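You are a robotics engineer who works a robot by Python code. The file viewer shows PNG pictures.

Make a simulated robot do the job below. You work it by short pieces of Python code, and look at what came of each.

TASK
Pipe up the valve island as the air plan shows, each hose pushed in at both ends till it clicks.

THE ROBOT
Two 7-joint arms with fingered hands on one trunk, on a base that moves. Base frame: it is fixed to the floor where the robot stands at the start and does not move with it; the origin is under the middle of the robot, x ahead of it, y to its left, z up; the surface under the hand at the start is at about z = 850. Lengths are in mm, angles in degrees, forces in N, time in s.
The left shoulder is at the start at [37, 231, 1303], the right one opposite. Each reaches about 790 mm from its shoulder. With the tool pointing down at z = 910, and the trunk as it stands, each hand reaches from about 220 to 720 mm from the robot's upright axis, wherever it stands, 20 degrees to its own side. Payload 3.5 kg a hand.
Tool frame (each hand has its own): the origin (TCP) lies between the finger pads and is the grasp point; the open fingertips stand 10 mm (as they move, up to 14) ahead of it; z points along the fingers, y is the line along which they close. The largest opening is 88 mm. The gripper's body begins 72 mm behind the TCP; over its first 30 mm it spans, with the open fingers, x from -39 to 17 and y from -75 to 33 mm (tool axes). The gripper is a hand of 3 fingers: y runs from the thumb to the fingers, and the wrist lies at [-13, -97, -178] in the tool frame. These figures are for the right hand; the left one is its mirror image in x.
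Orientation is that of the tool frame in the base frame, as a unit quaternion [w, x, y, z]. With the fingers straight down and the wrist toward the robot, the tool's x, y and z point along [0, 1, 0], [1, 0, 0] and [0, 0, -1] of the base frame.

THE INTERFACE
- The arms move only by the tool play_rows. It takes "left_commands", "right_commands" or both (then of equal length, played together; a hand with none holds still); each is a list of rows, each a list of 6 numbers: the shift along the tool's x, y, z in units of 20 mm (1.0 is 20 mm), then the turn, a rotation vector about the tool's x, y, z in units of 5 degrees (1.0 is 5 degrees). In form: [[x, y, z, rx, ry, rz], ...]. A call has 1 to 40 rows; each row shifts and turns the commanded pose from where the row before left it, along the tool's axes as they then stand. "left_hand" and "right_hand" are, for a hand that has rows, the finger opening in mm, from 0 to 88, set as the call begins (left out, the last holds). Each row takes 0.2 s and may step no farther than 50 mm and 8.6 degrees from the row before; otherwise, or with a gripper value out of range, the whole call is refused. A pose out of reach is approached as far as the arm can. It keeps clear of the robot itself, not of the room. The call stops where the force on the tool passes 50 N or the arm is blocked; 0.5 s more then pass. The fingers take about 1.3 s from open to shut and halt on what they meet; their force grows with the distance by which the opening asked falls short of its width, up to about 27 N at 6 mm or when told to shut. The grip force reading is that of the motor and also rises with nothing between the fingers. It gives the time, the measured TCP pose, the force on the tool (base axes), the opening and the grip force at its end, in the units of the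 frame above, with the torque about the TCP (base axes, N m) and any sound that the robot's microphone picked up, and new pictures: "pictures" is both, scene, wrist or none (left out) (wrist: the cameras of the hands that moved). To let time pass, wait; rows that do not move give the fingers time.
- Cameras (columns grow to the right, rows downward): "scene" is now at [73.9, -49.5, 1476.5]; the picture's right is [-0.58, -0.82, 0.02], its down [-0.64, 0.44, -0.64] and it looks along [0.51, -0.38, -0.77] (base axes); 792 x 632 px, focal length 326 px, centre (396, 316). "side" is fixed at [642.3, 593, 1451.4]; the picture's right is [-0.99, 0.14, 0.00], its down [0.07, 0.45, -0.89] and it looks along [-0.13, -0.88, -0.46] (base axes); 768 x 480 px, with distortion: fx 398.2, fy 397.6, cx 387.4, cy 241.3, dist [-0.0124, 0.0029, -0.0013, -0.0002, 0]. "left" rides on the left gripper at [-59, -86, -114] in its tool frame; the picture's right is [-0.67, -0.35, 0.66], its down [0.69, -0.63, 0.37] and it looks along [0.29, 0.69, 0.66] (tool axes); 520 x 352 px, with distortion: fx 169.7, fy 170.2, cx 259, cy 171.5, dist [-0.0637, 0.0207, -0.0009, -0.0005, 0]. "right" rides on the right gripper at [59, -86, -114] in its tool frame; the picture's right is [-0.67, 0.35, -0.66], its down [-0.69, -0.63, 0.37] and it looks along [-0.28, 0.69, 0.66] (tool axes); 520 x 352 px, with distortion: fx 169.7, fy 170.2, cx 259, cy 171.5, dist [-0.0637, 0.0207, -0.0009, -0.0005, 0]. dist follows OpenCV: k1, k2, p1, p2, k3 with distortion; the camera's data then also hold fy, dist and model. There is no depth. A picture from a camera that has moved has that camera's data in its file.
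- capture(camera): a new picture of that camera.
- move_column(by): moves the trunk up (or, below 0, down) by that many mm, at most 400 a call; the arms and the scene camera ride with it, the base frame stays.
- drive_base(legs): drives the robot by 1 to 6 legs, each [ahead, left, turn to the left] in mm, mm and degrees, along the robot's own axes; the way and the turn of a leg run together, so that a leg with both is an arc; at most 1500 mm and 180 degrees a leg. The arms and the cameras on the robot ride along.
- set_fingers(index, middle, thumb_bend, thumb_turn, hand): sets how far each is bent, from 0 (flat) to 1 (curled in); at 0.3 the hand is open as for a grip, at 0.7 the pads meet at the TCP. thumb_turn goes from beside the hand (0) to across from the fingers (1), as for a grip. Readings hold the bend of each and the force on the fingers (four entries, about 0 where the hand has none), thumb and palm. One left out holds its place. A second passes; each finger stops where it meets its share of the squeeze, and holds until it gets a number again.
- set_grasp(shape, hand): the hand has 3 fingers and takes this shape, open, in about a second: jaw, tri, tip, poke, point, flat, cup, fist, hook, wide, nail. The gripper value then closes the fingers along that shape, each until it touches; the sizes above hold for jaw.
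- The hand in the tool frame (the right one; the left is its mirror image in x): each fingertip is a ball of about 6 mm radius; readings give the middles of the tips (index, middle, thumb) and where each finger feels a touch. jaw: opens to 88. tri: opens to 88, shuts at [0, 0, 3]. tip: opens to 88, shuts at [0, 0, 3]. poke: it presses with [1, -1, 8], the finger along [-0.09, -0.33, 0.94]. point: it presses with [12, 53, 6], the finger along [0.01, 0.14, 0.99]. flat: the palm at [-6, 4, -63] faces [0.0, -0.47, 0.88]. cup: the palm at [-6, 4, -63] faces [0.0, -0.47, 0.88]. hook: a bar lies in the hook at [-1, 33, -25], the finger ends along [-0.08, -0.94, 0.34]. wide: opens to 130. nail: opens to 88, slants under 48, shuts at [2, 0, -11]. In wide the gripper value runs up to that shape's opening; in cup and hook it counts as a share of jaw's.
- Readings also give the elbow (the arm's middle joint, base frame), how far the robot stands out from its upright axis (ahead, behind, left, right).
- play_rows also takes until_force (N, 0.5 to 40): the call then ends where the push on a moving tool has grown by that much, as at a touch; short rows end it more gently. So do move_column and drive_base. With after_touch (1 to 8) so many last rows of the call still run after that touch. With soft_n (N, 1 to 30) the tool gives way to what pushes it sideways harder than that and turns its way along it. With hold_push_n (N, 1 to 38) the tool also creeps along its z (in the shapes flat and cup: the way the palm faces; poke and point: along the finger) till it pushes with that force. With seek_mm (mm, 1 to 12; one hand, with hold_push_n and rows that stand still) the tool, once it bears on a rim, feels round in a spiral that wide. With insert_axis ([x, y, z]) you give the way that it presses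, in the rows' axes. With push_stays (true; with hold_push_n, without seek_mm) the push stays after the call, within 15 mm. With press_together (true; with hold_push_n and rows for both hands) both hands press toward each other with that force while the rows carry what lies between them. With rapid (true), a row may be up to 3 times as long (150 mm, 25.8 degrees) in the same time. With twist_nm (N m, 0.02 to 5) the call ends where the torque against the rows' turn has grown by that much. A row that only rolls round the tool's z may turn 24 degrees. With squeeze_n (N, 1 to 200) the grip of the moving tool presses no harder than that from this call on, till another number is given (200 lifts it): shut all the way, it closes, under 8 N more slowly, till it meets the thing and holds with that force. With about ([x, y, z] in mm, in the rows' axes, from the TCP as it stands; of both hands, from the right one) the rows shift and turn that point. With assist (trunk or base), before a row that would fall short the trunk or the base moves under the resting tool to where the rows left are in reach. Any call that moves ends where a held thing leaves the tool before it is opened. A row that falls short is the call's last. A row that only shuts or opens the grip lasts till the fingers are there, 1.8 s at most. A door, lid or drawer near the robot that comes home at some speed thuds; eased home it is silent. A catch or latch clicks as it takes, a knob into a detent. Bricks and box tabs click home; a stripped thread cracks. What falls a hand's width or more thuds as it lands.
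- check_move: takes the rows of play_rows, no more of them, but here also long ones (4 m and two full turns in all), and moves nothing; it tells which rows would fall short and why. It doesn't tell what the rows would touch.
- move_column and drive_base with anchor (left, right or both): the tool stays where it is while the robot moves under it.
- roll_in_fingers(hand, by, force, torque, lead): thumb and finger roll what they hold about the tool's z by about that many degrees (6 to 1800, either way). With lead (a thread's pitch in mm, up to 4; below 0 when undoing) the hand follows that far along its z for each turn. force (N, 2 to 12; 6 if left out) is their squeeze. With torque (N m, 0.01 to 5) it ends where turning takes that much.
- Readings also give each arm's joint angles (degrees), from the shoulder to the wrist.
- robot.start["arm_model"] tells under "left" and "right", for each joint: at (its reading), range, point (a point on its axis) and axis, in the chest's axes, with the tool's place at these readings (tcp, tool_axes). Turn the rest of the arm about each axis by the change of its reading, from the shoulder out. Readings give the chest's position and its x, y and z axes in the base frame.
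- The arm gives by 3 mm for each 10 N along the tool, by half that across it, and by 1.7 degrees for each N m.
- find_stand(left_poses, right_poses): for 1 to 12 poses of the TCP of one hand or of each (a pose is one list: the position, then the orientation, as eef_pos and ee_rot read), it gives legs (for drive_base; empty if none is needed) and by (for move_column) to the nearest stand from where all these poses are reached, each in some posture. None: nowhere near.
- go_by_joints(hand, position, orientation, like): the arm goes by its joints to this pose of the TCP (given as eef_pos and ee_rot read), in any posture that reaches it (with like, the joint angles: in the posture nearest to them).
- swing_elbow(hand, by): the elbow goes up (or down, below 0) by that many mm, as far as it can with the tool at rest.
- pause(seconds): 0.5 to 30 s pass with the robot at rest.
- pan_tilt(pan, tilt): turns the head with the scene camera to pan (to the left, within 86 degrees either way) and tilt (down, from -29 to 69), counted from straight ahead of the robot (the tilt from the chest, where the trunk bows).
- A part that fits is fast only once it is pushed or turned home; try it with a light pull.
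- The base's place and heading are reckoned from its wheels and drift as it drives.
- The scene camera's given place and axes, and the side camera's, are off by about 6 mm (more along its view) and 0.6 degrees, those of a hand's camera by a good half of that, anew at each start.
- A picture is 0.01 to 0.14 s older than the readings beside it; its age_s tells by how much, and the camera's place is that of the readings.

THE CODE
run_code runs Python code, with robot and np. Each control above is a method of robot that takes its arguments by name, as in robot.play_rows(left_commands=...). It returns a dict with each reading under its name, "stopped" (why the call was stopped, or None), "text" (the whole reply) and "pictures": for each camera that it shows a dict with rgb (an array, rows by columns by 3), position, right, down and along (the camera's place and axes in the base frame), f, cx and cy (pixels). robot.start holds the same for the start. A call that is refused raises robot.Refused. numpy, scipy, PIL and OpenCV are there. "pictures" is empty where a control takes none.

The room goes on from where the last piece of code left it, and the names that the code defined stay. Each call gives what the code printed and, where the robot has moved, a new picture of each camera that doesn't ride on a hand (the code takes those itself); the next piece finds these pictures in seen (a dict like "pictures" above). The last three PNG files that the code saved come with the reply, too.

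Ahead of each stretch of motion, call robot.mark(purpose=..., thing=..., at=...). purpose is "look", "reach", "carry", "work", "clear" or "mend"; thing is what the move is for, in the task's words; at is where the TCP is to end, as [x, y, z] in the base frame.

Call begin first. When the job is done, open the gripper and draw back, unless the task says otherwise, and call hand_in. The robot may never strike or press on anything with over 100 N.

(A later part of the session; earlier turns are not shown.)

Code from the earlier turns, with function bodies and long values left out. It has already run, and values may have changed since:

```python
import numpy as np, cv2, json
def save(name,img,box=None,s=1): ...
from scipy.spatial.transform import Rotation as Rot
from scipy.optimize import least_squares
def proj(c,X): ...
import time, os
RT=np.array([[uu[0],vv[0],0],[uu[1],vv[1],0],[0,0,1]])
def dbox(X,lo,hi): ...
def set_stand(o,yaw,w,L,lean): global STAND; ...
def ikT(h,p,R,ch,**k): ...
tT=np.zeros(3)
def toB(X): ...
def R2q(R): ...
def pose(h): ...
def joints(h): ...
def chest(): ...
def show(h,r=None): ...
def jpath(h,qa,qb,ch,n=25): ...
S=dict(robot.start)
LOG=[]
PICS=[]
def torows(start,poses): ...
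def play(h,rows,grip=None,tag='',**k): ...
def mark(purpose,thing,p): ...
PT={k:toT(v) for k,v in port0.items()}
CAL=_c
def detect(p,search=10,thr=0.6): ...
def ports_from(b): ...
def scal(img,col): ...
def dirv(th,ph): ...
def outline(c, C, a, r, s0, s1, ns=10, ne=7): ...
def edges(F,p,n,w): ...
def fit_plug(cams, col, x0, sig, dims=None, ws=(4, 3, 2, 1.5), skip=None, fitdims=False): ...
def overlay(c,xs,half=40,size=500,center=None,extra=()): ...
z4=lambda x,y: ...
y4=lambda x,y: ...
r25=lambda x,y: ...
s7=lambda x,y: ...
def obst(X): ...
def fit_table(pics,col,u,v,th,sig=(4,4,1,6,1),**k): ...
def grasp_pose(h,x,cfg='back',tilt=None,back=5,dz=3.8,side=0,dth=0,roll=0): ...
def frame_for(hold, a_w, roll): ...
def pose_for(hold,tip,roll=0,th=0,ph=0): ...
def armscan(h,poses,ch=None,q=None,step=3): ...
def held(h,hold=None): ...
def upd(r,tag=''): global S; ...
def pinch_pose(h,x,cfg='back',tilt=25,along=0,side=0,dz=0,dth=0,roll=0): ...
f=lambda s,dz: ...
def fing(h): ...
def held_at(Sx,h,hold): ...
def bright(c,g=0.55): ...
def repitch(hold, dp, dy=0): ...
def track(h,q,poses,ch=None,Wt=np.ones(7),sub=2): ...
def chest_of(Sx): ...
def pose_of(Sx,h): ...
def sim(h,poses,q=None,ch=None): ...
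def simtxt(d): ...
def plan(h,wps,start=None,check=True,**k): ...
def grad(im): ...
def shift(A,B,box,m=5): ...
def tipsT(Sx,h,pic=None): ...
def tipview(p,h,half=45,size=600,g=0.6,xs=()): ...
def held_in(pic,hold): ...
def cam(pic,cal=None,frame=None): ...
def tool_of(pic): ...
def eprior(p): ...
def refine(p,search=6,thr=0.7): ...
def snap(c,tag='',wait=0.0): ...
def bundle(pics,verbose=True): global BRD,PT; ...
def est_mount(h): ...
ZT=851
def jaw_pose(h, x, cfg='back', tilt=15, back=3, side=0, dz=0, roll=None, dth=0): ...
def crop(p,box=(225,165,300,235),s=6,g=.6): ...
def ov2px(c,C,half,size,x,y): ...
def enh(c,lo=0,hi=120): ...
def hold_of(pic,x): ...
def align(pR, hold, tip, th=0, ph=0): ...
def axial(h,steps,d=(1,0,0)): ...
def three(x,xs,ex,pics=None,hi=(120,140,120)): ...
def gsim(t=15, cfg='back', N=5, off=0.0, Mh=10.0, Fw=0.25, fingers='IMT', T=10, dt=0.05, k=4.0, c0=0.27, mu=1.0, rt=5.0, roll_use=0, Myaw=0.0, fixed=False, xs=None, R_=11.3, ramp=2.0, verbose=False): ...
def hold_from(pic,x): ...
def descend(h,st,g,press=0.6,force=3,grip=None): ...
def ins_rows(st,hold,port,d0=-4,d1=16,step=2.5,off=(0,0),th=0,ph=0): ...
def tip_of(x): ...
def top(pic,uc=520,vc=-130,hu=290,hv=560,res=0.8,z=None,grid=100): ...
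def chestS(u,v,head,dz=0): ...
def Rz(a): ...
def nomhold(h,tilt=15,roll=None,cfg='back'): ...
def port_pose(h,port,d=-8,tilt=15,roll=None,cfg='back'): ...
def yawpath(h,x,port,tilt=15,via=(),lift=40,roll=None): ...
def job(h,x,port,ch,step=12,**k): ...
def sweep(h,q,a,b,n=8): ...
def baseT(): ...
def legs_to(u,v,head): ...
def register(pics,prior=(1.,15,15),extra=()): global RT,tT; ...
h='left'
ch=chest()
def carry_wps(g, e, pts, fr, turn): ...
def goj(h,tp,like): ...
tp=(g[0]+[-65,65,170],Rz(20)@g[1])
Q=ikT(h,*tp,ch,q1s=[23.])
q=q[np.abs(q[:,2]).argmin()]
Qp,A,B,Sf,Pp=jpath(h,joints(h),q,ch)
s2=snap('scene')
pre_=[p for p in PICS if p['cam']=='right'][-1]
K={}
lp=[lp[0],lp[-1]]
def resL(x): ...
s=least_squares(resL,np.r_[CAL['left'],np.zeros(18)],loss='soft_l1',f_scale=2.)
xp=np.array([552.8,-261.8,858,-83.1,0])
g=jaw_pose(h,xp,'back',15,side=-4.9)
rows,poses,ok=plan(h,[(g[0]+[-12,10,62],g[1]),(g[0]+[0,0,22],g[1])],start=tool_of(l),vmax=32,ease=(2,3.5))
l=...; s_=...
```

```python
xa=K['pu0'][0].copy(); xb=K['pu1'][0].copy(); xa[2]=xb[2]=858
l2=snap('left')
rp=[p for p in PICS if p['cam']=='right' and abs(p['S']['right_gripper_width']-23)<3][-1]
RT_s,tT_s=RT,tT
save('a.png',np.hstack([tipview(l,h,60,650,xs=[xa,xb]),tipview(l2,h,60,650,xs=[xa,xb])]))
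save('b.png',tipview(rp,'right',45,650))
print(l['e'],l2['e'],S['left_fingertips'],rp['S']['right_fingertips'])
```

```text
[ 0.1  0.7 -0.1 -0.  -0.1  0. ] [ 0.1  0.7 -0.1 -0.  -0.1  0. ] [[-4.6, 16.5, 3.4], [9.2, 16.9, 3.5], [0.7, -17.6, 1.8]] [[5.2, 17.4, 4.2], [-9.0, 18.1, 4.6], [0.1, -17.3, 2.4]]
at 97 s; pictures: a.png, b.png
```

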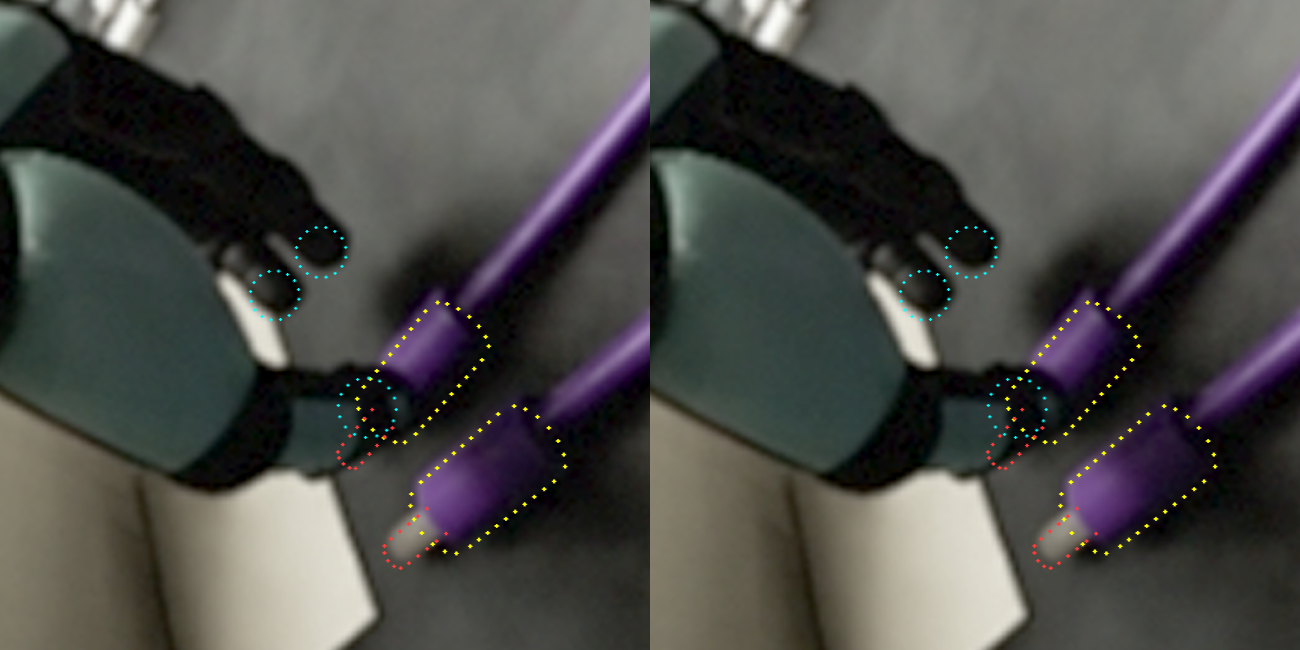

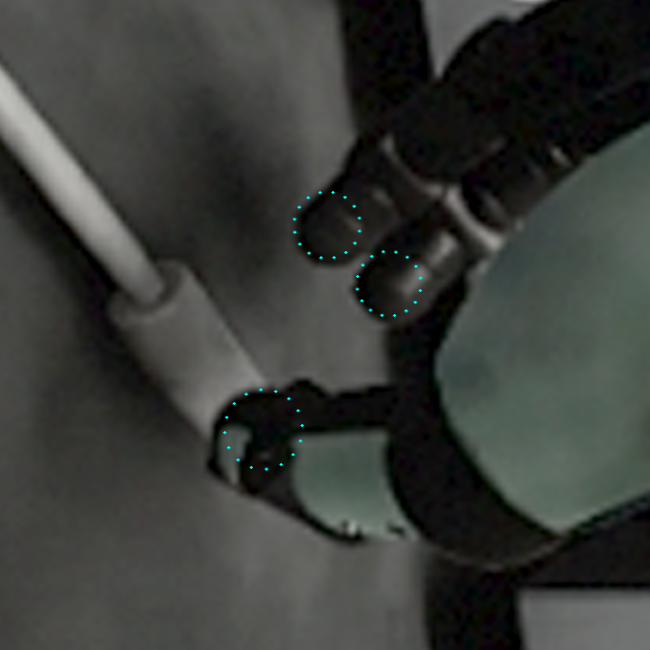

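```python
def descend2(h,st,g,pre=(),press=0.6,force=3,grip=None):
    z0=g[0][2]; ps=[]; p=st[0]
    for w in list(pre)+[g[0]+[0,0,3]]:
        n=max(1,int(np.ceil(np.linalg.norm(w-p)/5))); ps+=[p+(w-p)*(i+1)/n for i in range(n)]; p=w
    ps+=[g[0]+[0,0,z] for z in (1.5,.5,-.5,-1.5,-2.5,-3.5,-4.5)]
    rows=torows(st,[(x,g[1]) for x in ps])+[[float(v) for v in g[1].T@[0,0,-press]/20]+[0,0,0]]
    return play(h,rows,until_force=force,after_touch=1,grip=grip)
gs=lambda side,dz:jaw_pose(h,xp,'back',15,side=side,dz=dz)
g=gs(-0.7,0)
r=descend2(h,tool_of(l),g,pre=[gs(-4.9,6)[0],gs(-2,4.8)[0],gs(1.2,4)[0]])
l=snap('left',wait=0.2); T_,p_,R_=tipsT(S,h,l); print(T_,p_,g[0],S['left_finger forces'],S.get('left_touch'))
save('a.png',tipview(l,h,45,650,xs=[xa,xb]))
```

```text
left T [ 550.7 -257.6  861.3] q [ 45.  61. -52.  69. -92.  98.  23.] elbow [ 491.   14. 1119.] F [-0.4  1.   1.5] w 23.4 gf 0.1 t 99.4
   {'left_touch': [None, None, [-2.5, -20.9, 10.0]], "left joints allow a turn about the tool's z of": [170.0, -90.0], 'a touch in row 11; it went on from row 14': ''}
[[ 534.6 -255.6  857.8]
 [ 536.  -268.9  861.3]
 [ 569.1 -256.1  859.1]] [ 551.6 -257.1  861.5] [ 551.8 -258.1  861.5] [0.1, 0.0, 0.0, 0.0, 2.0, 0.0] [None, None, [-2.5, -20.9, 10.0]]
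at 99 s; pictures: scene, side, a.png
```

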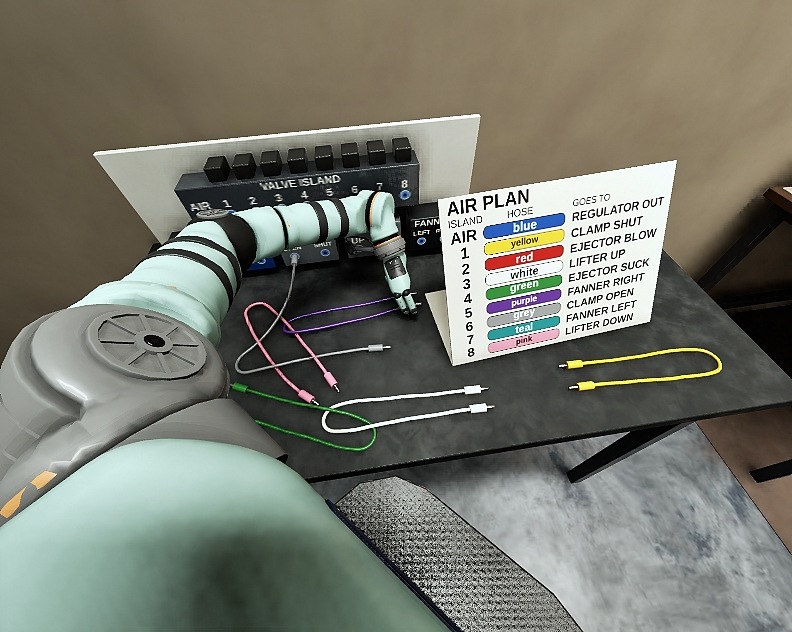

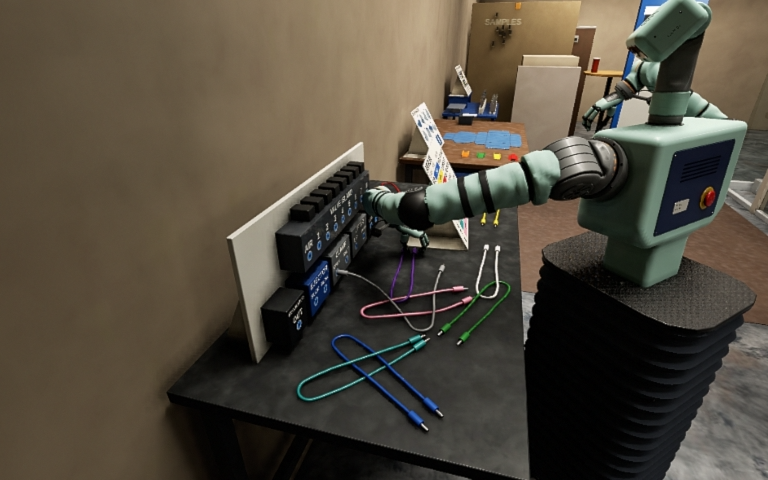

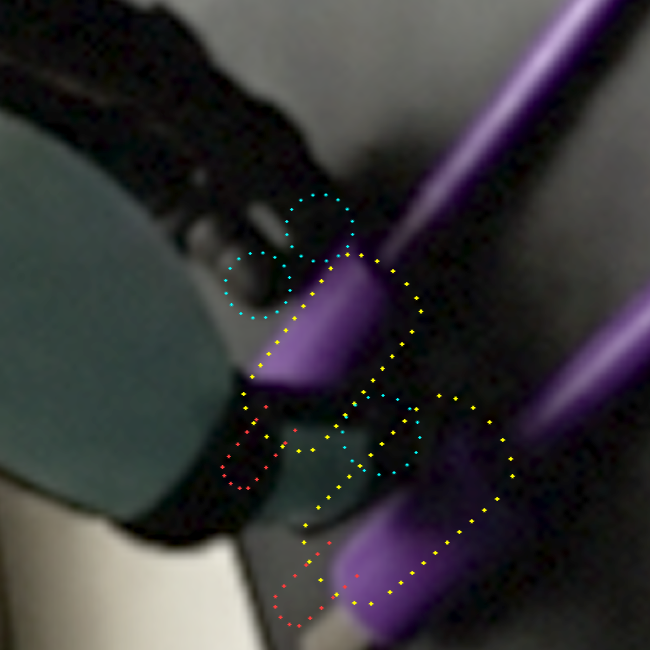

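```python
for i,(tag,Sx) in list(enumerate(LOG))[-16:]:
    hh='right' if Sx['t']<84 else 'left'
    T_,p_,R_=tipsT(Sx,hh); print(i,tag,Sx['t'],hh,p_.round(1),T_[:,2].round(1),Sx[hh+'_finger forces'],'w',Sx[hh+'_gripper_width'],'tips',Sx[hh+'_fingertips'],'touch',Sx.get(hh+'_touch'),'Fz',Sx[hh+'_ft_force'][2])
```

```text
29  61.6 right [659.  -18.1 904.8] [899.2 903.9 902.4] [8.6, 2.3, 0.1, 0.0, 11.1, 0.1] w 5.8 tips [[3.8, 9.6, 5.1], [-9.0, 8.1, 3.7], [-1.0, -11.9, 2.3]] touch [[3.4, 5.2, 4.9], [-8.5, 5.3, 7.0], [0.5, -7.2, 3.9]] Fz 0.8
30  63.4 right [670.3 -19.9 910.8] [904.8 910.2 908.4] [9.1, 2.2, 0.0, 0.1, 10.5, 0.0] w 4.5 tips [[8.1, 7.7, 3.8], [-8.0, 8.1, 3.9], [0.4, -9.8, 2.0]] touch [[7.6, 3.6, 4.7], [-6.4, 5.9, 9.9], [1.8, -7.4, 5.0]] Fz -0.4
31  64.7 right [677.2 -17.5 908.8] [905.3 910.3 907.2] [0.0, 0.0, 0.0, 0.0, 0.0, 0.1] w 3.7 tips [[5.0, 3.3, 2.1], [-9.2, 3.6, 1.9], [1.2, -4.1, 1.1]] touch None Fz 0.5
32  66.8 right [640.9 -87.3 887.3] [882.9 886.3 883.9] [0.0, 0.0, 0.0, 0.0, 0.1, 0.1] w 21.3 tips [[5.2, 17.4, 4.2], [-9.0, 18.1, 4.6], [0.1, -17.3, 2.4]] touch None Fz -0.8
33  69.8 right [643.3 -83.7 860.5] [857.  858.  857.2] [0.1, 0.1, 0.1, 0.1, 2.1, 0.0] w 22.5 tips [[5.0, 17.6, 3.1], [-9.0, 18.1, 4.6], [0.0, -18.7, 2.9]] touch [None, None, [3.3, -21.3, 10.1]] Fz 2.8
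34  70.7 right [643.7 -85.6 862.3] [856.7 859.7 858.9] [5.4, 0.3, 0.1, 0.0, 1.6, 0.0] w 5.1 tips [[5.9, 9.2, 4.9], [-8.8, 9.5, 4.5], [-0.1, -14.1, 3.1]] touch [[8.3, 10.5, 9.6], [-9.2, 4.4, 5.2], [0.1, -9.3, 3.5]] Fz 4.2
35  73.2 right [666.1 -18.9 903.2] [899.3 902.4 900.8] [3.7, 2.8, 0.0, 0.0, 6.1, 0.0] w 7.2 tips [[4.6, 9.6, 3.1], [-9.5, 8.9, 3.8], [0.0, -12.9, 2.1]] touch [[4.0, 5.1, 2.4], [-9.2, 4.5, 3.7], [-0.5, -9.3, 3.1]] Fz 0.3
36  75.3 right [680.3 -17.3 907.1] [902.9 906.3 904.6] [3.2, 3.0, 0.0, 0.0, 6.1, 0.0] w 5.2 tips [[5.5, 10.1, 3.2], [-9.5, 8.9, 3.8], [0.0, -12.9, 2.1]] touch [[5.5, 5.9, 3.2], [-9.2, 5.0, 2.8], [0.1, -7.2, 3.4]] Fz -1.0
37  77.4 right [692.9 -15.8 905.7] [900.8 904.5 901.5] [12.8, 11.8, 0.0, 0.0, 21.4, 0.0] w 5.3 tips [[5.4, 9.2, 3.7], [-7.6, 10.4, 4.1], [3.5, -11.6, 2.9]] touch [[6.1, 5.9, 2.8], [-9.7, 6.4, 5.4], [1.8, -7.5, 3.2]] Fz 0.6
38  78.9 right [688.2 -16.6 903.9] [898.4 903.3 901.1] [10.4, 8.3, 0.0, 0.1, 18.5, 0.1] w 4.6 tips [[7.0, 7.5, 3.8], [-10.6, 9.0, 4.4], [-1.4, -12.2, 3.0]] touch [[5.5, 5.2, 2.7], [-10.3, 4.8, 4.0], [-1.1, -8.0, 1.9]] Fz 0.1
39  83.2 right [ 497.1 -139.6 1180.7] [1175.9 1181.3 1177.2] [0.1, 0.0, 0.1, 0.0, 0.1, 0.0] w 28.7 tips [[5.1, 21.2, 4.1], [-9.3, 20.9, 3.1], [0.3, -22.6, 2.8]] touch None Fz 0.5
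40  88.2 left [ 257.4 -470.1 1234.2] [1231.3 1231.6 1233.7] [0.0, 0.1, 0.0, 0.0, 0.1, 0.0] w 87.7 tips [[-5.8, 49.6, 2.8], [8.8, 50.5, 2.5], [0.5, -50.2, 0.6]] touch None Fz 0.2
41  90.0 left [ 258.9 -468.5 1234.7] [1231.8 1232.1 1234.2] [0.0, 0.0, 0.0, 0.1, 0.0, 0.0] w 87.7 tips [[-5.8, 49.6, 2.8], [8.8, 50.5, 2.5], [0.5, -50.2, 0.6]] touch None Fz -0.3
42  94.3 left [ 486.8 -193.  1031.8] [1030.1 1034.2 1028.8] [0.0, 0.0, 0.1, 0.1, 0.0, 0.1] w 87.8 tips [[-5.8, 49.6, 2.8], [8.8, 50.5, 2.5], [0.5, -50.2, 0.6]] touch None Fz -0.1
43  96.5 left [ 547.8 -258.5  882.4] [878.8 882.2 880. ] [0.1, 0.0, 0.0, 0.1, 0.0, 0.1] w 23.6 tips [[-4.6, 16.5, 3.4], [9.2, 16.9, 3.5], [0.7, -17.6, 1.8]] touch None Fz 0.3
44  99.4 left [ 550.7 -257.6  861.3] [857.6 861.1 858.9] [0.1, 0.0, 0.0, 0.0, 2.0, 0.0] w 23.4 tips [[-4.6, 16.5, 3.4], [9.2, 16.9, 3.5], [0.7, -17.6, 1.8]] touch [None, None, [-2.5, -20.9, 10.0]] Fz 1.5
at 99 s; pictures: none, as the robot has not moved
```

```python
sp_=[p for p in PICS if p['cam']=='scene']; ts=[];sel=[]
for p in sp_:
    if p['S']['t'] not in ts: ts.append(p['S']['t']); sel.append(p)
print(ts)
sd_=[p for p in PICS if p['cam']=='side']; print(sorted(set(p['S']['t'] for p in sd_)))
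def lab(im,t): cv2.putText(im,str(t),(40,20),0,0.7,(0,255,255),2); return im
ims=[lab(top(p,uc=540,vc=-90,hu=180,hv=260,res=1.15),p['S']['t']) for p in sel if p['S']['t']<85]
idx=np.unique(np.linspace(0,len(ims)-1,12).round().astype(int)); ims=[ims[i] for i in idx]
while len(ims)%3: ims.append(ims[-1]*0)
save('a.png',np.vstack([np.hstack(ims[i:i+3]) for i in range(0,len(ims),3)]))
```

```text
[0.0, 2.4, 5.0, 12.4, 23.3, 27.4, 32.0, 57.3, 61.6, 63.4, 64.7, 73.2, 75.3, 77.4, 78.9, 83.2, 90.0, 94.3, 96.5]
[0.0, 12.4, 13.5, 23.3, 27.4, 32.0, 44.2, 61.6, 63.4, 64.7, 73.2, 75.3, 77.4, 78.9, 83.2]
at 99 s; pictures: a.png
```

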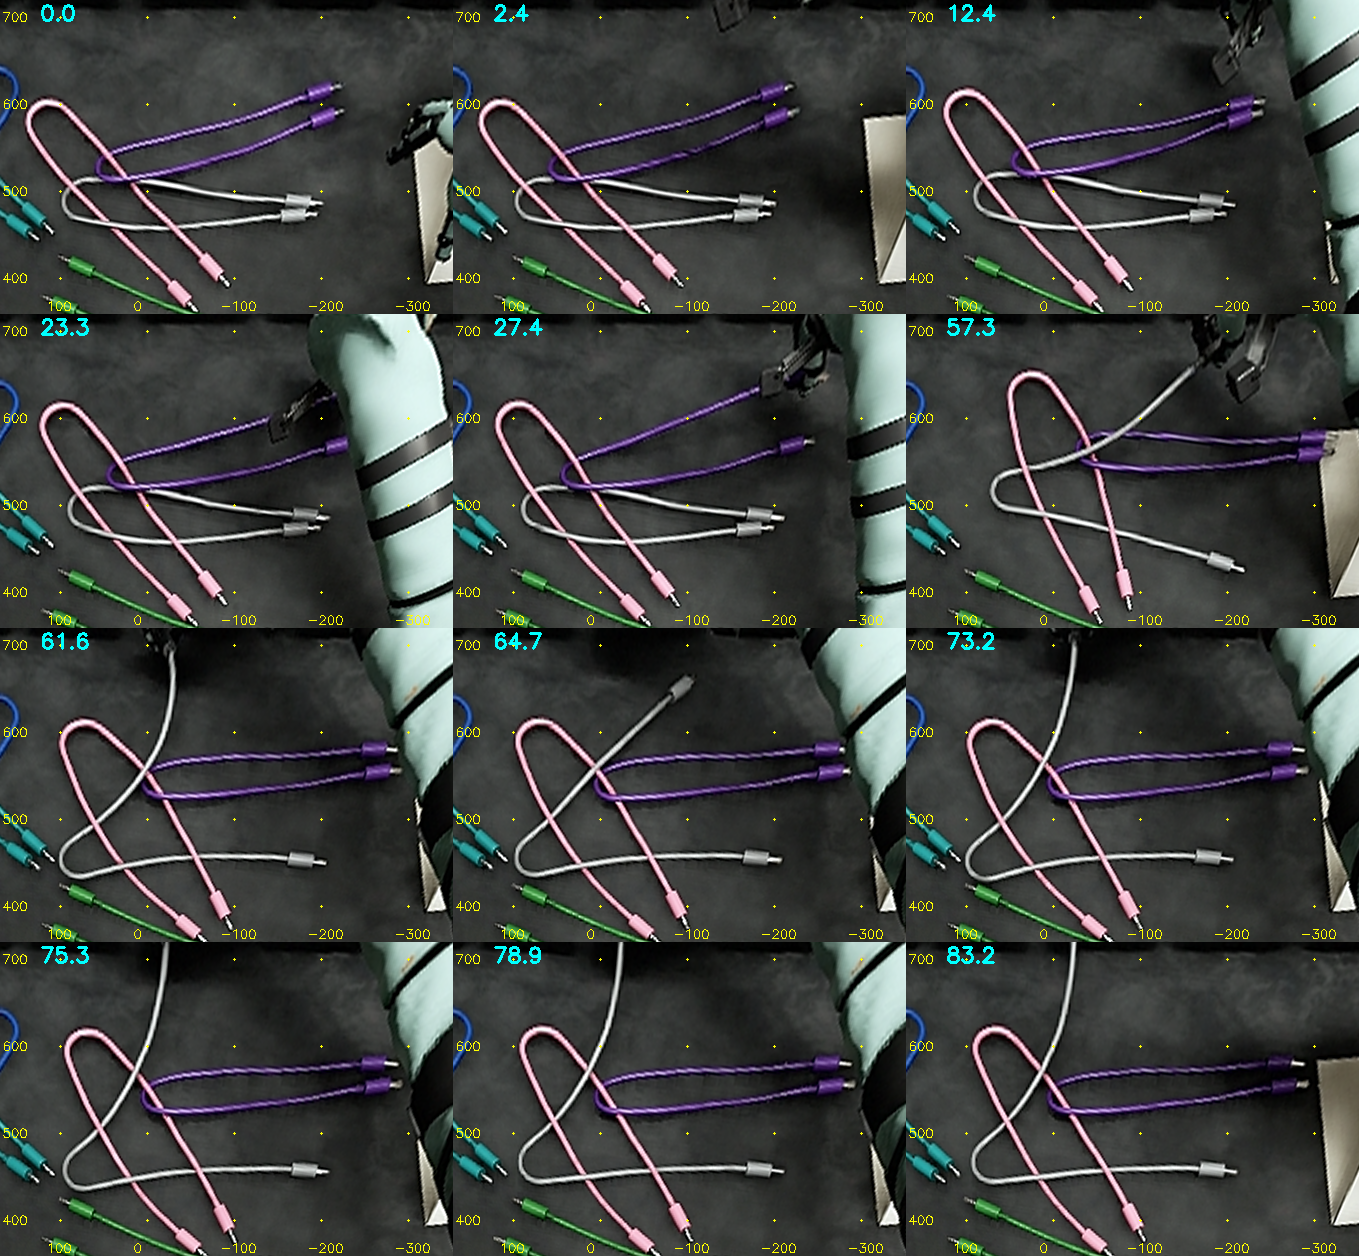

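```python
librod='''
from scipy.interpolate import splprep,splev
def resample(P,n):
    P=np.array(P,float); tck,_=splprep(P.T,s=0,k=min(3,len(P)-1)); Y=np.array(splev(np.linspace(0,1,600),tck)).T
    s=np.r_[0,np.cumsum(np.linalg.norm(np.diff(Y,axis=0),axis=1))]; return np.stack([np.interp(np.linspace(0,s[-1],n+1),s,Y[:,j]) for j in range(Y.shape[1])],1),s[-1]
def rod_obst(X):
    # signed distance and normal of the fixed things that a hose can meet (not the table)
    def f(X):
        Y=(X-STAND['o'])@STAND['R']; Yp=Y@STAND['Rp']
        return np.min([dbox(X,[708,-400,700],[800,240,970]),dbox(X,[770,-445,700],[800,282,1142]),dbox(X,[708,-311,998],[772,153,1092]),dbox(Yp,[-4,-STAND['w'],-30],[8,0,STAND['L']]),
            np.maximum(np.maximum(dbox(Y,[0,-STAND['w']+80,-50],[185,-80,235]),-Yp[...,0]),(Y[...,0]-185)*0.97+Y[...,2]*0.22)],0)
    d=f(X); n=np.stack([f(X+e*.1)-d for e in np.eye(3)],1)/.1; return d,n
class Rod:
    # segment 0 and the last are the sleeves; nodes 0..n; node 0 is the front of the first sleeve. Forces in units of the hose weight per mm
    def __init__(s,turn,ds,Lg=95.,mp=60.,mu=0.6,kt=0.8):
        s.n=len(turn)+1; s.len=np.r_[26,np.full(s.n-2,ds),26]; s.rest=Rot.from_rotvec(np.outer(turn,[0,0,1.])).as_matrix(); s.th=np.zeros((s.n-1,3))
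        s.k=Lg**3/ds*np.array([kt,1,1]); s.m=np.r_[0,np.full(s.n-1,ds),0.]; s.m[[0,1,-2,-1]]+=mp/2; s.m[[1,-2]]-=ds/2; s.r=np.full(s.n+1,3.); s.r[[0,1,-2,-1]]=7; s.mu=mu; s.N=s.m.copy()
    def kin(s,p0,R0,th=None):
        th=s.th if th is None else th; D=s.rest@Rot.from_rotvec(th).as_matrix(); F=[R0]
        for d in D: F.append(F[-1]@d)
        F=np.array(F); return np.vstack([p0,p0+np.cumsum(F[:,:,0]*s.len[:,None],0)]),F
    def put(s,p0,R0): s.p0=np.array(p0,float); s.R0=R0; s.X,s.F=s.kin(s.p0,R0)
    def step(s,p0,R0,it=14,free=False):
        Xp=s.X.copy(); n=s.n; mask=(np.arange(n+1)[:,None]>np.arange(1,n)[None]); p0=np.array(p0,float); kc=400.
        for k in range(it):
            X,F=s.kin(p0,R0); A=np.transpose(F[1:],(0,2,1))
            J=np.cross(A[None],(X[:,None]-X[None,1:n])[:,:,None])*mask[:,:,None,None]; J=J.transpose(0,3,1,2).reshape(n+1,3,-1)
            Kd=np.tile(s.k,n-1); gq=Kd*s.th.ravel()
            if free:
                Jr=np.concatenate([np.tile(np.eye(3),(n+1,1,1)),np.cross(np.eye(3)[None],(X-X[0])[:,None]).transpose(0,2,1)],2); J=np.concatenate([J,Jr],2); Kd=np.r_[Kd,np.zeros(6)]; gq=np.r_[gq,np.zeros(6)]
            G=np.zeros((n+1,3)); H=np.zeros((n+1,3,3)); G[:,2]+=s.m
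            gap=X[:,2]-ZT-s.r; e=0.25; sq=np.sqrt(gap**2+e*e); N=kc*.5*(sq-gap); G[:,2]-=N; H[:,2,2]+=kc*.5*(1-gap/sq)+np.where(gap>0,s.m/(gap+.5),0)*0.5
            if k>1: s.N=0.6*s.N+0.4*np.minimum(N,400)
            dx=X-Xp; w=s.mu*s.N/np.sqrt((dx[:,:2]**2).sum(1)+.15**2); G[:,:2]+=w[:,None]*dx[:,:2]; H[:,0,0]+=w; H[:,1,1]+=w
            G+=0.05*dx; H+=0.05*np.eye(3)
            Xo=X.copy(); Xo[-1]+=F[-1][:,0]*12; d,nn=rod_obst(Xo); pen=np.maximum(3-d,0); pen[:2]=0; G-=100*pen[:,None]*nn; H+=100*(pen>0)[:,None,None]*nn[:,:,None]*nn[:,None]
            g=gq+np.einsum('nij,ni->j',J,G); Hh=np.einsum('nia,nib->ab',J,H@J)+np.diag(Kd*1.3+1e-3); dq=-np.linalg.solve(Hh,g); mv=np.abs(J@dq).max(); dq*=min(1,15/mv)
            s.th=(Rot.from_rotvec(s.th)*Rot.from_rotvec(dq[:3*(n-1)].reshape(-1,3))).as_rotvec()
            if free: p0=p0+dq[-6:-3]; R0=Rot.from_rotvec(dq[-3:]).as_matrix()@R0
            if mv<0.05 and k>3: break
        s.put(p0,R0); return s
    def end(s): a=s.F[-1][:,0]; return np.r_[(s.X[-1]+s.X[-2])/2,np.degrees(np.arctan2(a[1],a[0])),np.degrees(np.arcsin(a[2]))]
def rod_from(P,n=26,**k):
    # P: (u,v) from the rear of the held sleeve to the rear of the other
    Y,L=resample(P,n); an=np.unwrap(np.arctan2(*np.diff(Y,axis=0).T[::-1])); an=np.r_[an[0],an,an[-1]]
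    r=Rod(np.diff(an),L/n,**k); R0=Rz(np.degrees(an[0])); r.put(np.r_[Y[0],ZT+7]-26*R0[:,0],R0); r.L=L; r.step(r.p0,r.R0,30,free=True); return r
def rod_carry(r,path,step=8,dth=5):
    # path: (u,v,z,theta) of the held sleeve's middle
    C=(r.X[0]+r.X[1])/2; a=-r.F[0][:,0]; th=np.degrees(np.arctan2(a[1],a[0])); cur=np.r_[C,th+360*np.round((path[0][3]-th)/360)]; log=[r.X.copy()]
    for w in path:
        w=np.array(w,float); n=max(1,int(np.ceil(max(np.linalg.norm((w-cur)[:3])/step,abs(w[3]-cur[3])/dth))))
        for i in range(n):
            x=cur+(w-cur)*(i+1)/n; r.step(x[:3]+13*dirv(x[3],0),Rz(x[3]+180))
        cur=w; log.append(r.X.copy())
    return log
def draw(im,c,X,col=(255,0,0),s=1,o=(0,0)):
    p=(proj(c,X)+.5-o)*s-.5
    for q in p: cv2.circle(im,(int(q[0]*16),int(q[1]*16)),30,col,-1,cv2.LINE_AA,4)
    return im
'''
exec(librod)
save('a.png',top(sel[0],uc=500,vc=-50,hu=170,hv=250,res=0.36,grid=50))
```

```text
at 99 s; pictures: a.png
```

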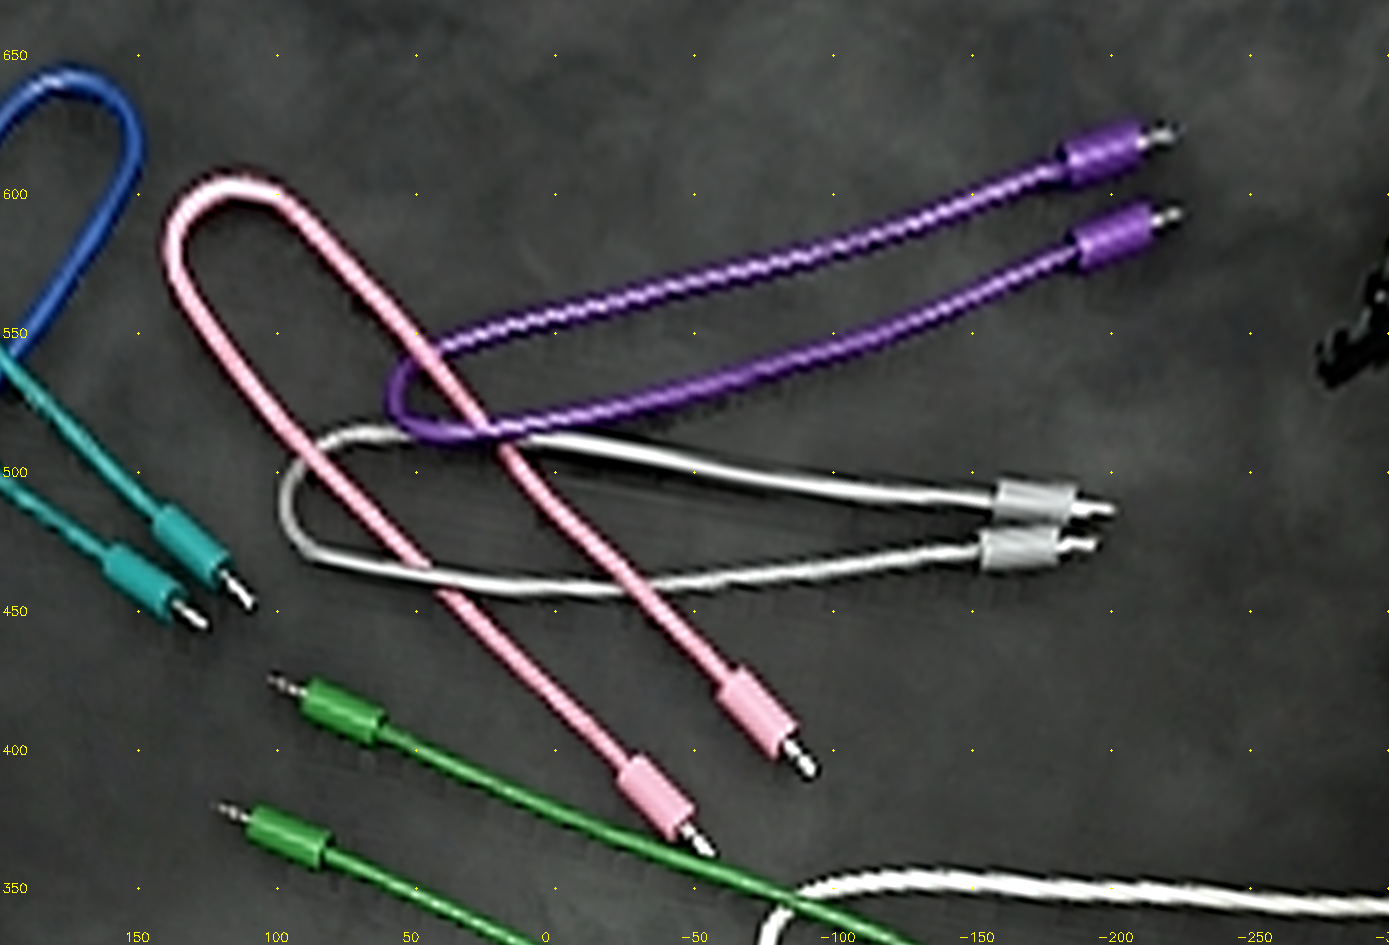

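```python
px2=lambda L:[(670-y*.36,200-x*.36) for x,y in L]
PG=px2([(995,500),(800,488),(600,448),(450,432),(370,433),(305,455),(287,505),(310,552),(400,572),(550,588),(750,578),(980,550)])
PP=px2([(1075,248),(900,328),(700,388),(520,428),(440,433),(397,405),(410,365),(480,338),(700,280),(900,228),(1060,168)])
sd83=[p for p in PICS if p['cam']=='side'][-1]; sc83=[p for p in PICS if p['cam']=='scene' and p['S']['t']==83.2][-1]
t0=time.time(); ims=[]
imA=cv2.resize(bright(cam(sd83))['rgb'][235:345,320:470],None,fx=5,fy=5,interpolation=cv2.INTER_CUBIC); imB=cv2.resize(bright(cam(sc83))['rgb'][235:373,270:458],None,fx=4,fy=4,interpolation=cv2.INTER_CUBIC)[:550]
for Lg,col in [(75,(255,0,0)),(100,(255,255,0)),(135,(0,255,255))]:
    rd=rod_from(PG,Lg=Lg); log=rod_carry(rd,[(490,-172,900,-93),(665,-170,900,-45),(672,-20,903,0),(694,-21,903,0)]); print(Lg,rd.L,rd.end().round(),rd.X[:14,2].round(),round(time.time()-t0,1))
    draw(imA,cam(sd83),rd.X,col,5,(320,235)); draw(imB,cam(sc83),rd.X,col,4,(270,235))
save('a.png',np.hstack([imA,imB]))
```

```text
75 535.1763155345117 [ 471. -168.  858.  -86.    2.] [903. 903. 898. 890. 881. 873. 865. 859. 856. 854. 854. 854. 854. 854.] 1.2
100 535.1763155345117 [ 469. -173.  858.  -96.    3.] [903. 903. 900. 894. 888. 881. 875. 869. 864. 860. 857. 855. 854. 854.] 2.1
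135 535.1763155345117 [ 490. -173.  858.  -80.    2.] [903. 903. 901. 897. 893. 887. 882. 877. 872. 867. 863. 860. 857. 855.] 3.0
at 99 s; pictures: a.png
```

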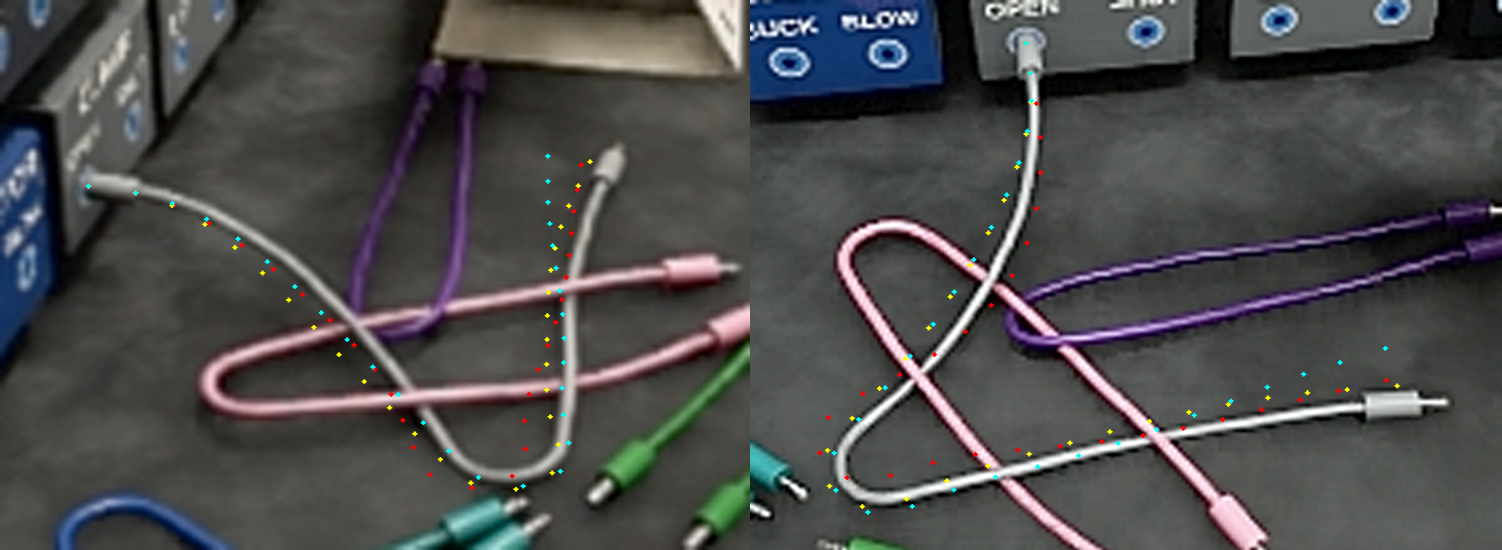

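```python
import copy
def rod_place(r,C,apex):
    c0=(r.X[0]+r.X[1])/2; a0=r.X[np.linalg.norm(r.X-c0,axis=1).argmax()]; an=np.degrees(np.arctan2(apex[1]-C[1],apex[0]-C[0])-np.arctan2(a0[1]-c0[1],a0[0]-c0[0])); R=Rz(an)
    r.put(R@(r.p0-c0)+[C[0],C[1],c0[2]],R@r.R0); return r
def plan_img(uc=540,vc=-200,hu=240,hv=330,res=1.5,pic=None):
    im=top(pic or s_,uc,vc,hu,hv,res); im=(im*0.6).astype(np.uint8)
    f=lambda X:np.c_[(vc+hv-X[:,1])/res,(uc+hu-X[:,0])/res]
    cv2.polylines(im,[f(np.array([[708,240],[708,-400]])).astype(np.int32),f(np.array([[395,-318],[587,-300],[625,-725]])).astype(np.int32)],False,(255,255,255),1)
    return im,f
def try_paths(P,C,apex,paths,pars=((90,.8),(105,.6),(130,.4)),**k):
    ims=[]
    for path in paths:
        im,f=plan_img(**k); cv2.polylines(im,[f(np.array([list(C)+[0,0]]+[list(w) for w in path],float)).astype(np.int32)],False,(0,255,0),1); o=[]
        for (Lg,mu),col in zip(pars,[(255,80,80),(255,255,0),(0,255,255)]):
            rd=rod_from(P,Lg=Lg,mu=mu)
            if apex is not None: rod_place(rd,C,apex)
            rod_carry(rd,path); cv2.polylines(im,[f(rd.X).astype(np.int32)],False,col,1,cv2.LINE_AA); cv2.circle(im,tuple(f(rd.X)[-1].astype(int)),4,col,-1); o.append(rd.end()[:4].round().astype(int).tolist())
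        print(o); ims.append(im)
    while len(ims)%3: ims.append(ims[-1]*0)
    return np.vstack([np.hstack(ims[i:i+3]) for i in range(0,len(ims),3)])
end=[(650,-368,903,0),(694,-372.6,903,0)]; c0=(553,-262)
paths=[[(553,-259,886,-83),(585,-262,898,-54),(635,-300,903,-12)]+end,
 [(553,-259,886,-83),(600,-200,960,-30),(640,-120,1000,0),(640,-260,960,0)]+end,
 [(553,-259,900,-83),(480,-230,1000,-60),(500,-230,1100,-20),(630,-290,1000,0)]+end,
 [(553,-259,900,-83),(400,-250,900,-100),(420,-240,1000,-30),(630,-290,930,0)]+end,
 [(553,-259,900,-83),(560,-150,1100,-50),(560,-150,1200,0),(630,-290,1100,0),(640,-360,980,0)]+end,
 [(553,-259,900,-83),(560,-100,920,-30),(560,-50,920,0),(560,-230,920,0),(630,-290,910,0)]+end]
t0=time.time(); save('a.png',try_paths(PP,c0,(545,5),paths,pic=sc83)); print(time.time()-t0)
```

```text
[[640, -368, 858, -89], [677, -401, 858, -55], [696, -390, 858, -31]]
[[636, -369, 858, -91], [682, -396, 858, -52], [684, -269, 858, 25]]
[[662, -229, 858, -8], [682, -255, 859, 2], [684, -258, 858, 26]]
[[685, -276, 858, -36], [685, -299, 859, -30], [684, -256, 858, 27]]
[[632, -238, 858, 14], [682, -317, 859, -7], [680, -241, 858, 29]]
[[678, -329, 858, -64], [685, -274, 859, -31], [629, -130, 858, 57]]
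29.216228485107422
at 99 s; pictures: a.png
```

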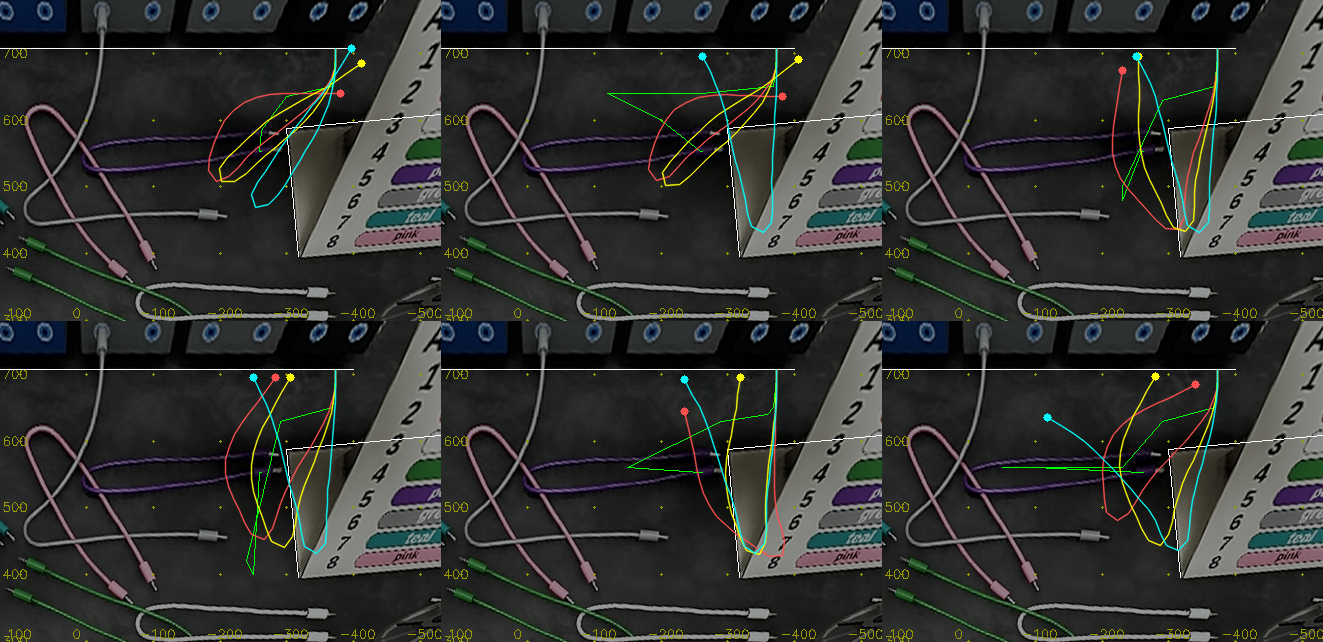

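```python
librod2='''
from scipy.linalg import cho_factor,cho_solve
def segseg(A0,A1,B0,B1):
    d1=A1-A0; d2=B1-B0; r=A0-B0; a=(d1*d1).sum(-1); e=(d2*d2).sum(-1); f=(d2*r).sum(-1); c=(d1*r).sum(-1); b=(d1*d2).sum(-1)
    s=np.clip((b*f-c*e)/np.maximum(a*e-b*b,1e-6),0,1); t=np.clip((b*s+f)/e,0,1); s=np.clip((b*t-c)/a,0,1); v=A0+s[:,None]*d1-B0-t[:,None]*d2
    return s,t,v
class World:
    def __init__(w,rods,fixed,muh=0.4):
        w.rods=rods; w.fixed=dict(fixed); w.muh=muh; o=0; w.sl={}; sg=[]; rs=[]; ids=[]
        for j,(k,r) in enumerate(rods.items()):
            w.sl[k]=slice(o,o+r.n+1); sg+=list(range(o,o+r.n)); rs+=[7]+[3]*(r.n-2)+[7]; ids+=[j]*r.n; o+=r.n+1
        w.M=o; w.sg=np.array(sg); w.rs=np.array(rs,float); ids=np.array(ids); I,J=np.triu_indices(len(sg),1); keep=(ids[I]!=ids[J])|(J-I>3); w.I,w.J=I[keep],J[keep]
        w.m=np.concatenate([r.m for r in rods.values()]); w.r=np.concatenate([r.r for r in rods.values()]); w.mu=np.concatenate([np.full(r.n+1,r.mu) for r in rods.values()]); w.N=w.m.copy()
    def X(w): return np.vstack([r.X for r in w.rods.values()])
    def step(w,roots={},it=10,pull=None):
        Xp=w.X(); mid=(Xp[w.sg]+Xp[w.sg+1])/2; near=np.linalg.norm(mid[w.I]-mid[w.J],axis=1)<48; I,J=w.I[near],w.J[near]; a,b=w.sg[I],w.sg[J]; rr=w.rs[I]+w.rs[J]; kc=400.
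        for k_ in range(it):
            Js=[];Kd=[];gq=[];sls=[];o=0
            for k,r in w.rods.items():
                n=r.n; X,F=r.X,r.F; mask=(np.arange(n+1)[:,None]>np.arange(1,n)[None]); A=np.transpose(F[1:],(0,2,1))
                Jk=(np.cross(A[None],(X[:,None]-X[None,1:n])[:,:,None])*mask[:,:,None,None]).transpose(0,3,1,2).reshape(n+1,3,-1)
                Jk=np.concatenate([Jk,np.tile(np.eye(3),(n+1,1,1)),np.cross(np.eye(3)[None],(X-X[0])[:,None]).transpose(0,2,1)],2); kd=np.tile(r.k,n-1); g=kd*r.th.ravel()
                tg=roots.get(k,w.fixed.get(k))
                if tg is not None: kr=np.r_[[1e4]*3,[1e8]*3]; gr=kr*np.r_[r.p0-tg[0],Rot.from_matrix(r.R0@tg[1].T).as_rotvec()]
                else: kr=np.zeros(6); gr=np.zeros(6)
                Js.append(Jk); Kd.append(np.r_[kd*1.3,kr]); gq.append(np.r_[g,gr]); sls.append(slice(o,o+Jk.shape[2])); o+=Jk.shape[2]
            X=w.X(); G=np.zeros((w.M,3)); H=np.zeros((w.M,3,3)); G[:,2]+=w.m
            gap=X[:,2]-ZT-w.r; sq=np.sqrt(gap**2+.0625); N=kc*.5*(sq-gap); G[:,2]-=N; H[:,2,2]+=kc*.5*(1-gap/sq)+np.where(gap>0,w.m/(gap+.5),0)*0.5
            w.N=0.6*w.N+0.4*np.minimum(N,400); dx=X-Xp; ww=w.mu*w.N/np.sqrt((dx[:,:2]**2).sum(1)+(.1 if k_ else .6)**2); G[:,:2]+=ww[:,None]*dx[:,:2]; H[:,0,0]+=ww; H[:,1,1]+=ww
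            G+=0.1*dx; H+=0.1*np.eye(3); Xo=X.copy(); sk=[]
            for k,r in w.rods.items():
                Xo[w.sl[k].stop-1]+=r.F[-1][:,0]*12
                if k in roots or k in w.fixed: sk+=[w.sl[k].start,w.sl[k].start+1]
            d,nn=rod_obst(Xo); pen=np.maximum(3-d,0); pen[sk]=0; G-=100*pen[:,None]*nn; H+=100*(pen>0)[:,None,None]*nn[:,:,None]*nn[:,None]
            Jf=np.zeros((w.M,3,o)); Hh=np.zeros((o,o))
            for (k,r),Jk,sl in zip(w.rods.items(),Js,sls):
                Jf[w.sl[k],:,sl]=Jk; Hh[sl,sl]=Jk.reshape(-1,Jk.shape[2]).T@(H[w.sl[k]]@Jk).reshape(-1,Jk.shape[2])
            g=np.concatenate(gq)+G.ravel()@Jf.reshape(-1,o); Hh[np.diag_indices(o)]+=np.concatenate(Kd)+1e-3
            if len(a):
                s,t,v=segseg(X[a],X[a+1],X[b],X[b+1]); D=np.linalg.norm(v,axis=1)+1e-9; c=np.where(D<rr+1.5)[0]
                if len(c):
                    s_=s[c][:,None];t_=t[c][:,None]; n=v[c]/D[c][:,None]; gp=D[c]-rr[c]; sq=np.sqrt(gp**2+.09); f=kc*.5*(sq-gp); kk=kc*.5*(1-gp/sq)+np.where(gp>0,20,0)
                    Jr=(1-s_[:,:,None])*Jf[a[c]]+s_[:,:,None]*Jf[a[c]+1]-(1-t_[:,:,None])*Jf[b[c]]-t_[:,:,None]*Jf[b[c]+1]
                    dr=(1-s_)*dx[a[c]]+s_*dx[a[c]+1]-(1-t_)*dx[b[c]]-t_*dx[b[c]+1]; dr-=(dr*n).sum(1)[:,None]*n; wf=w.muh*np.minimum(f,200)/np.sqrt((dr**2).sum(1)+.04)
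                    nn_=n[:,:,None]*n[:,None]; Hc=kk[:,None,None]*nn_+wf[:,None,None]*(np.eye(3)-nn_)
                    g+=(-f[:,None]*n+wf[:,None]*dr).ravel()@Jr.reshape(-1,o); Hh+=Jr.reshape(-1,o).T@(Hc@Jr).reshape(-1,o)
            dq=-cho_solve(cho_factor(Hh,check_finite=False),g,check_finite=False); mv=np.linalg.norm((Jf.reshape(-1,o)@dq).reshape(-1,3),axis=1).max(); dq*=min(1,3.0/mv)
            for (k,r),sl in zip(w.rods.items(),sls):
                q=dq[sl]; r.th=(Rot.from_rotvec(r.th)*Rot.from_rotvec(q[:-6].reshape(-1,3))).as_rotvec(); r.put(r.p0+q[-6:-3],Rot.from_rotvec(q[-3:]).as_matrix()@r.R0)
            if mv<0.4 and k_>=2: break
    def carry(w,k,path,step=5,dth=2.5):
        r=w.rods[k]; C=(r.X[0]+r.X[1])/2; a=-r.F[0][:,0]; th=np.degrees(np.arctan2(a[1],a[0])); cur=np.r_[C,th+360*np.round((path[0][3]-th)/360)]; w.log=[w.X()]; w.mom=[]
        for p in path:
            p=np.array(p,float); n=max(1,int(np.ceil(max(np.linalg.norm((p-cur)[:3])/step,abs(p[3]-cur[3])/dth))))
            for i in range(n):
                x=cur+(p-cur)*(i+1)/n; root=(x[:3]+13*dirv(x[3],0),Rz(x[3]+180)); w.step({k:root}); w.mom.append(r.k*r.th[0])
            cur=p; w.log.append(w.X())
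        w.fixed[k]=root
        for i in range(4): w.step()
def rod_fit(r,P,zs=None):
    # bend a rod so that it lies along the (u,v,z) points P (rear of first sleeve .. rear of last)
    Y,L=resample(P,r.n-2); T=np.diff(Y,axis=0); T/=np.linalg.norm(T,axis=1)[:,None]; T=np.vstack([T[0],T,T[-1]]); F=[]
    for t in T: y=np.cross([0,0,1.],t); y/=np.linalg.norm(y); F.append(np.c_[t,y,np.cross(t,y)])
    F=np.array(F); r.th=Rot.from_matrix(np.transpose(r.rest,(0,2,1))@np.transpose(F[:-1],(0,2,1))@F[1:]).as_rotvec(); r.put(Y[0]-26*T[0],F[0]); return r
RGB={'blue':(60,110,255),'yellow':(255,235,40),'red':(255,40,40),'green':(45,220,40),'purple':(190,90,255),'teal':(25,220,200),'pink':(255,160,190),'white':(255,255,255),'grey':(170,170,170)}
def wdraw(w,im,f,X=None):
    X=w.X() if X is None else X; segs=[]
    for k in w.rods:
        Y=X[w.sl[k]]; P=f(Y)
        for i in range(len(Y)-1): segs.append(((Y[i,2]+Y[i+1,2])/2,k,P[i],P[i+1],7 if i in(0,len(Y)-2) else 3))
    for z,k,p,q,t in sorted(segs,key=lambda s:s[0]): cv2.line(im,tuple(p.astype(int)),tuple(q.astype(int)),RGB[k],t-1,cv2.LINE_AA)
    return im
'''
exec(librod2)
PK=px2([(728,678),(640,585),(545,495),(485,420),(420,345),(310,222),(240,186),(178,225),(190,300),(305,453),(430,578),(540,685),(628,770)])
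def z3(P,zs): return [(u,v,ZT+z) for (u,v),z in zip(P,zs)]
def px3(L): return [(648.5-y*.36+1.5,200-x*.36,ZT+z) for x,y,z in L]
def mkworld(Lg=110,mu=.6):
    pu=rod_from(PP,Lg=Lg,mu=mu); pk=rod_from(PK,Lg=Lg,mu=mu); gr=rod_from(PG,Lg=Lg,mu=mu)
    rod_fit(pu,px3([(1245,272,7),(1100,298,7),(900,325,10),(720,345,14),(605,347,16),(555,330,11),(541,296,6),(572,257,3),(700,228,3),(900,213,3),(1100,208,5),(1237,195,7)]))
    rod_fit(pk,px3([(785,643,7),(725,535,10),(660,430,10),(607,350,9.5),(555,268,9.5),(470,155,8),(385,82,8),(310,115,9),(325,205,10),(403,372,10),(508,555,3),(570,648,4),(653,730,7)]))
    rod_fit(gr,[(681,-21,903),(640,-17,897),(600,-3,885),(565,18,873),(535,37,861),(515,55,854),(495,80,854),(470,93,855),(447,80,857),(446,50,859),(451,17,860.5),(456,-60,854),(461,-120,855),(459,-167,858)])
    w=World(dict(purple=pu,pink=pk,grey=gr),dict(grey=(PT['OPEN']+[-1,0,0],Rz(180))))
    for i in range(6): w.step()
    return w
t0=time.time(); w=mkworld(); print(time.time()-t0)
im,f=plan_img(pic=sc83,res=0.75); save('a.png',wdraw(w,im,f)); print([ (k,r.end().round()) for k,r in w.rods.items()], os.cpu_count())
```

```text
0.1694929599761963
[('purple', array([ 583., -258.,  858.,  -82.,    1.])), ('pink', array([ 376.,  -42.,  859., -140.,    4.])), ('grey', array([ 456., -182.,  859.,  -93.,    3.]))] 2
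at 99 s; pictures: a.png
```

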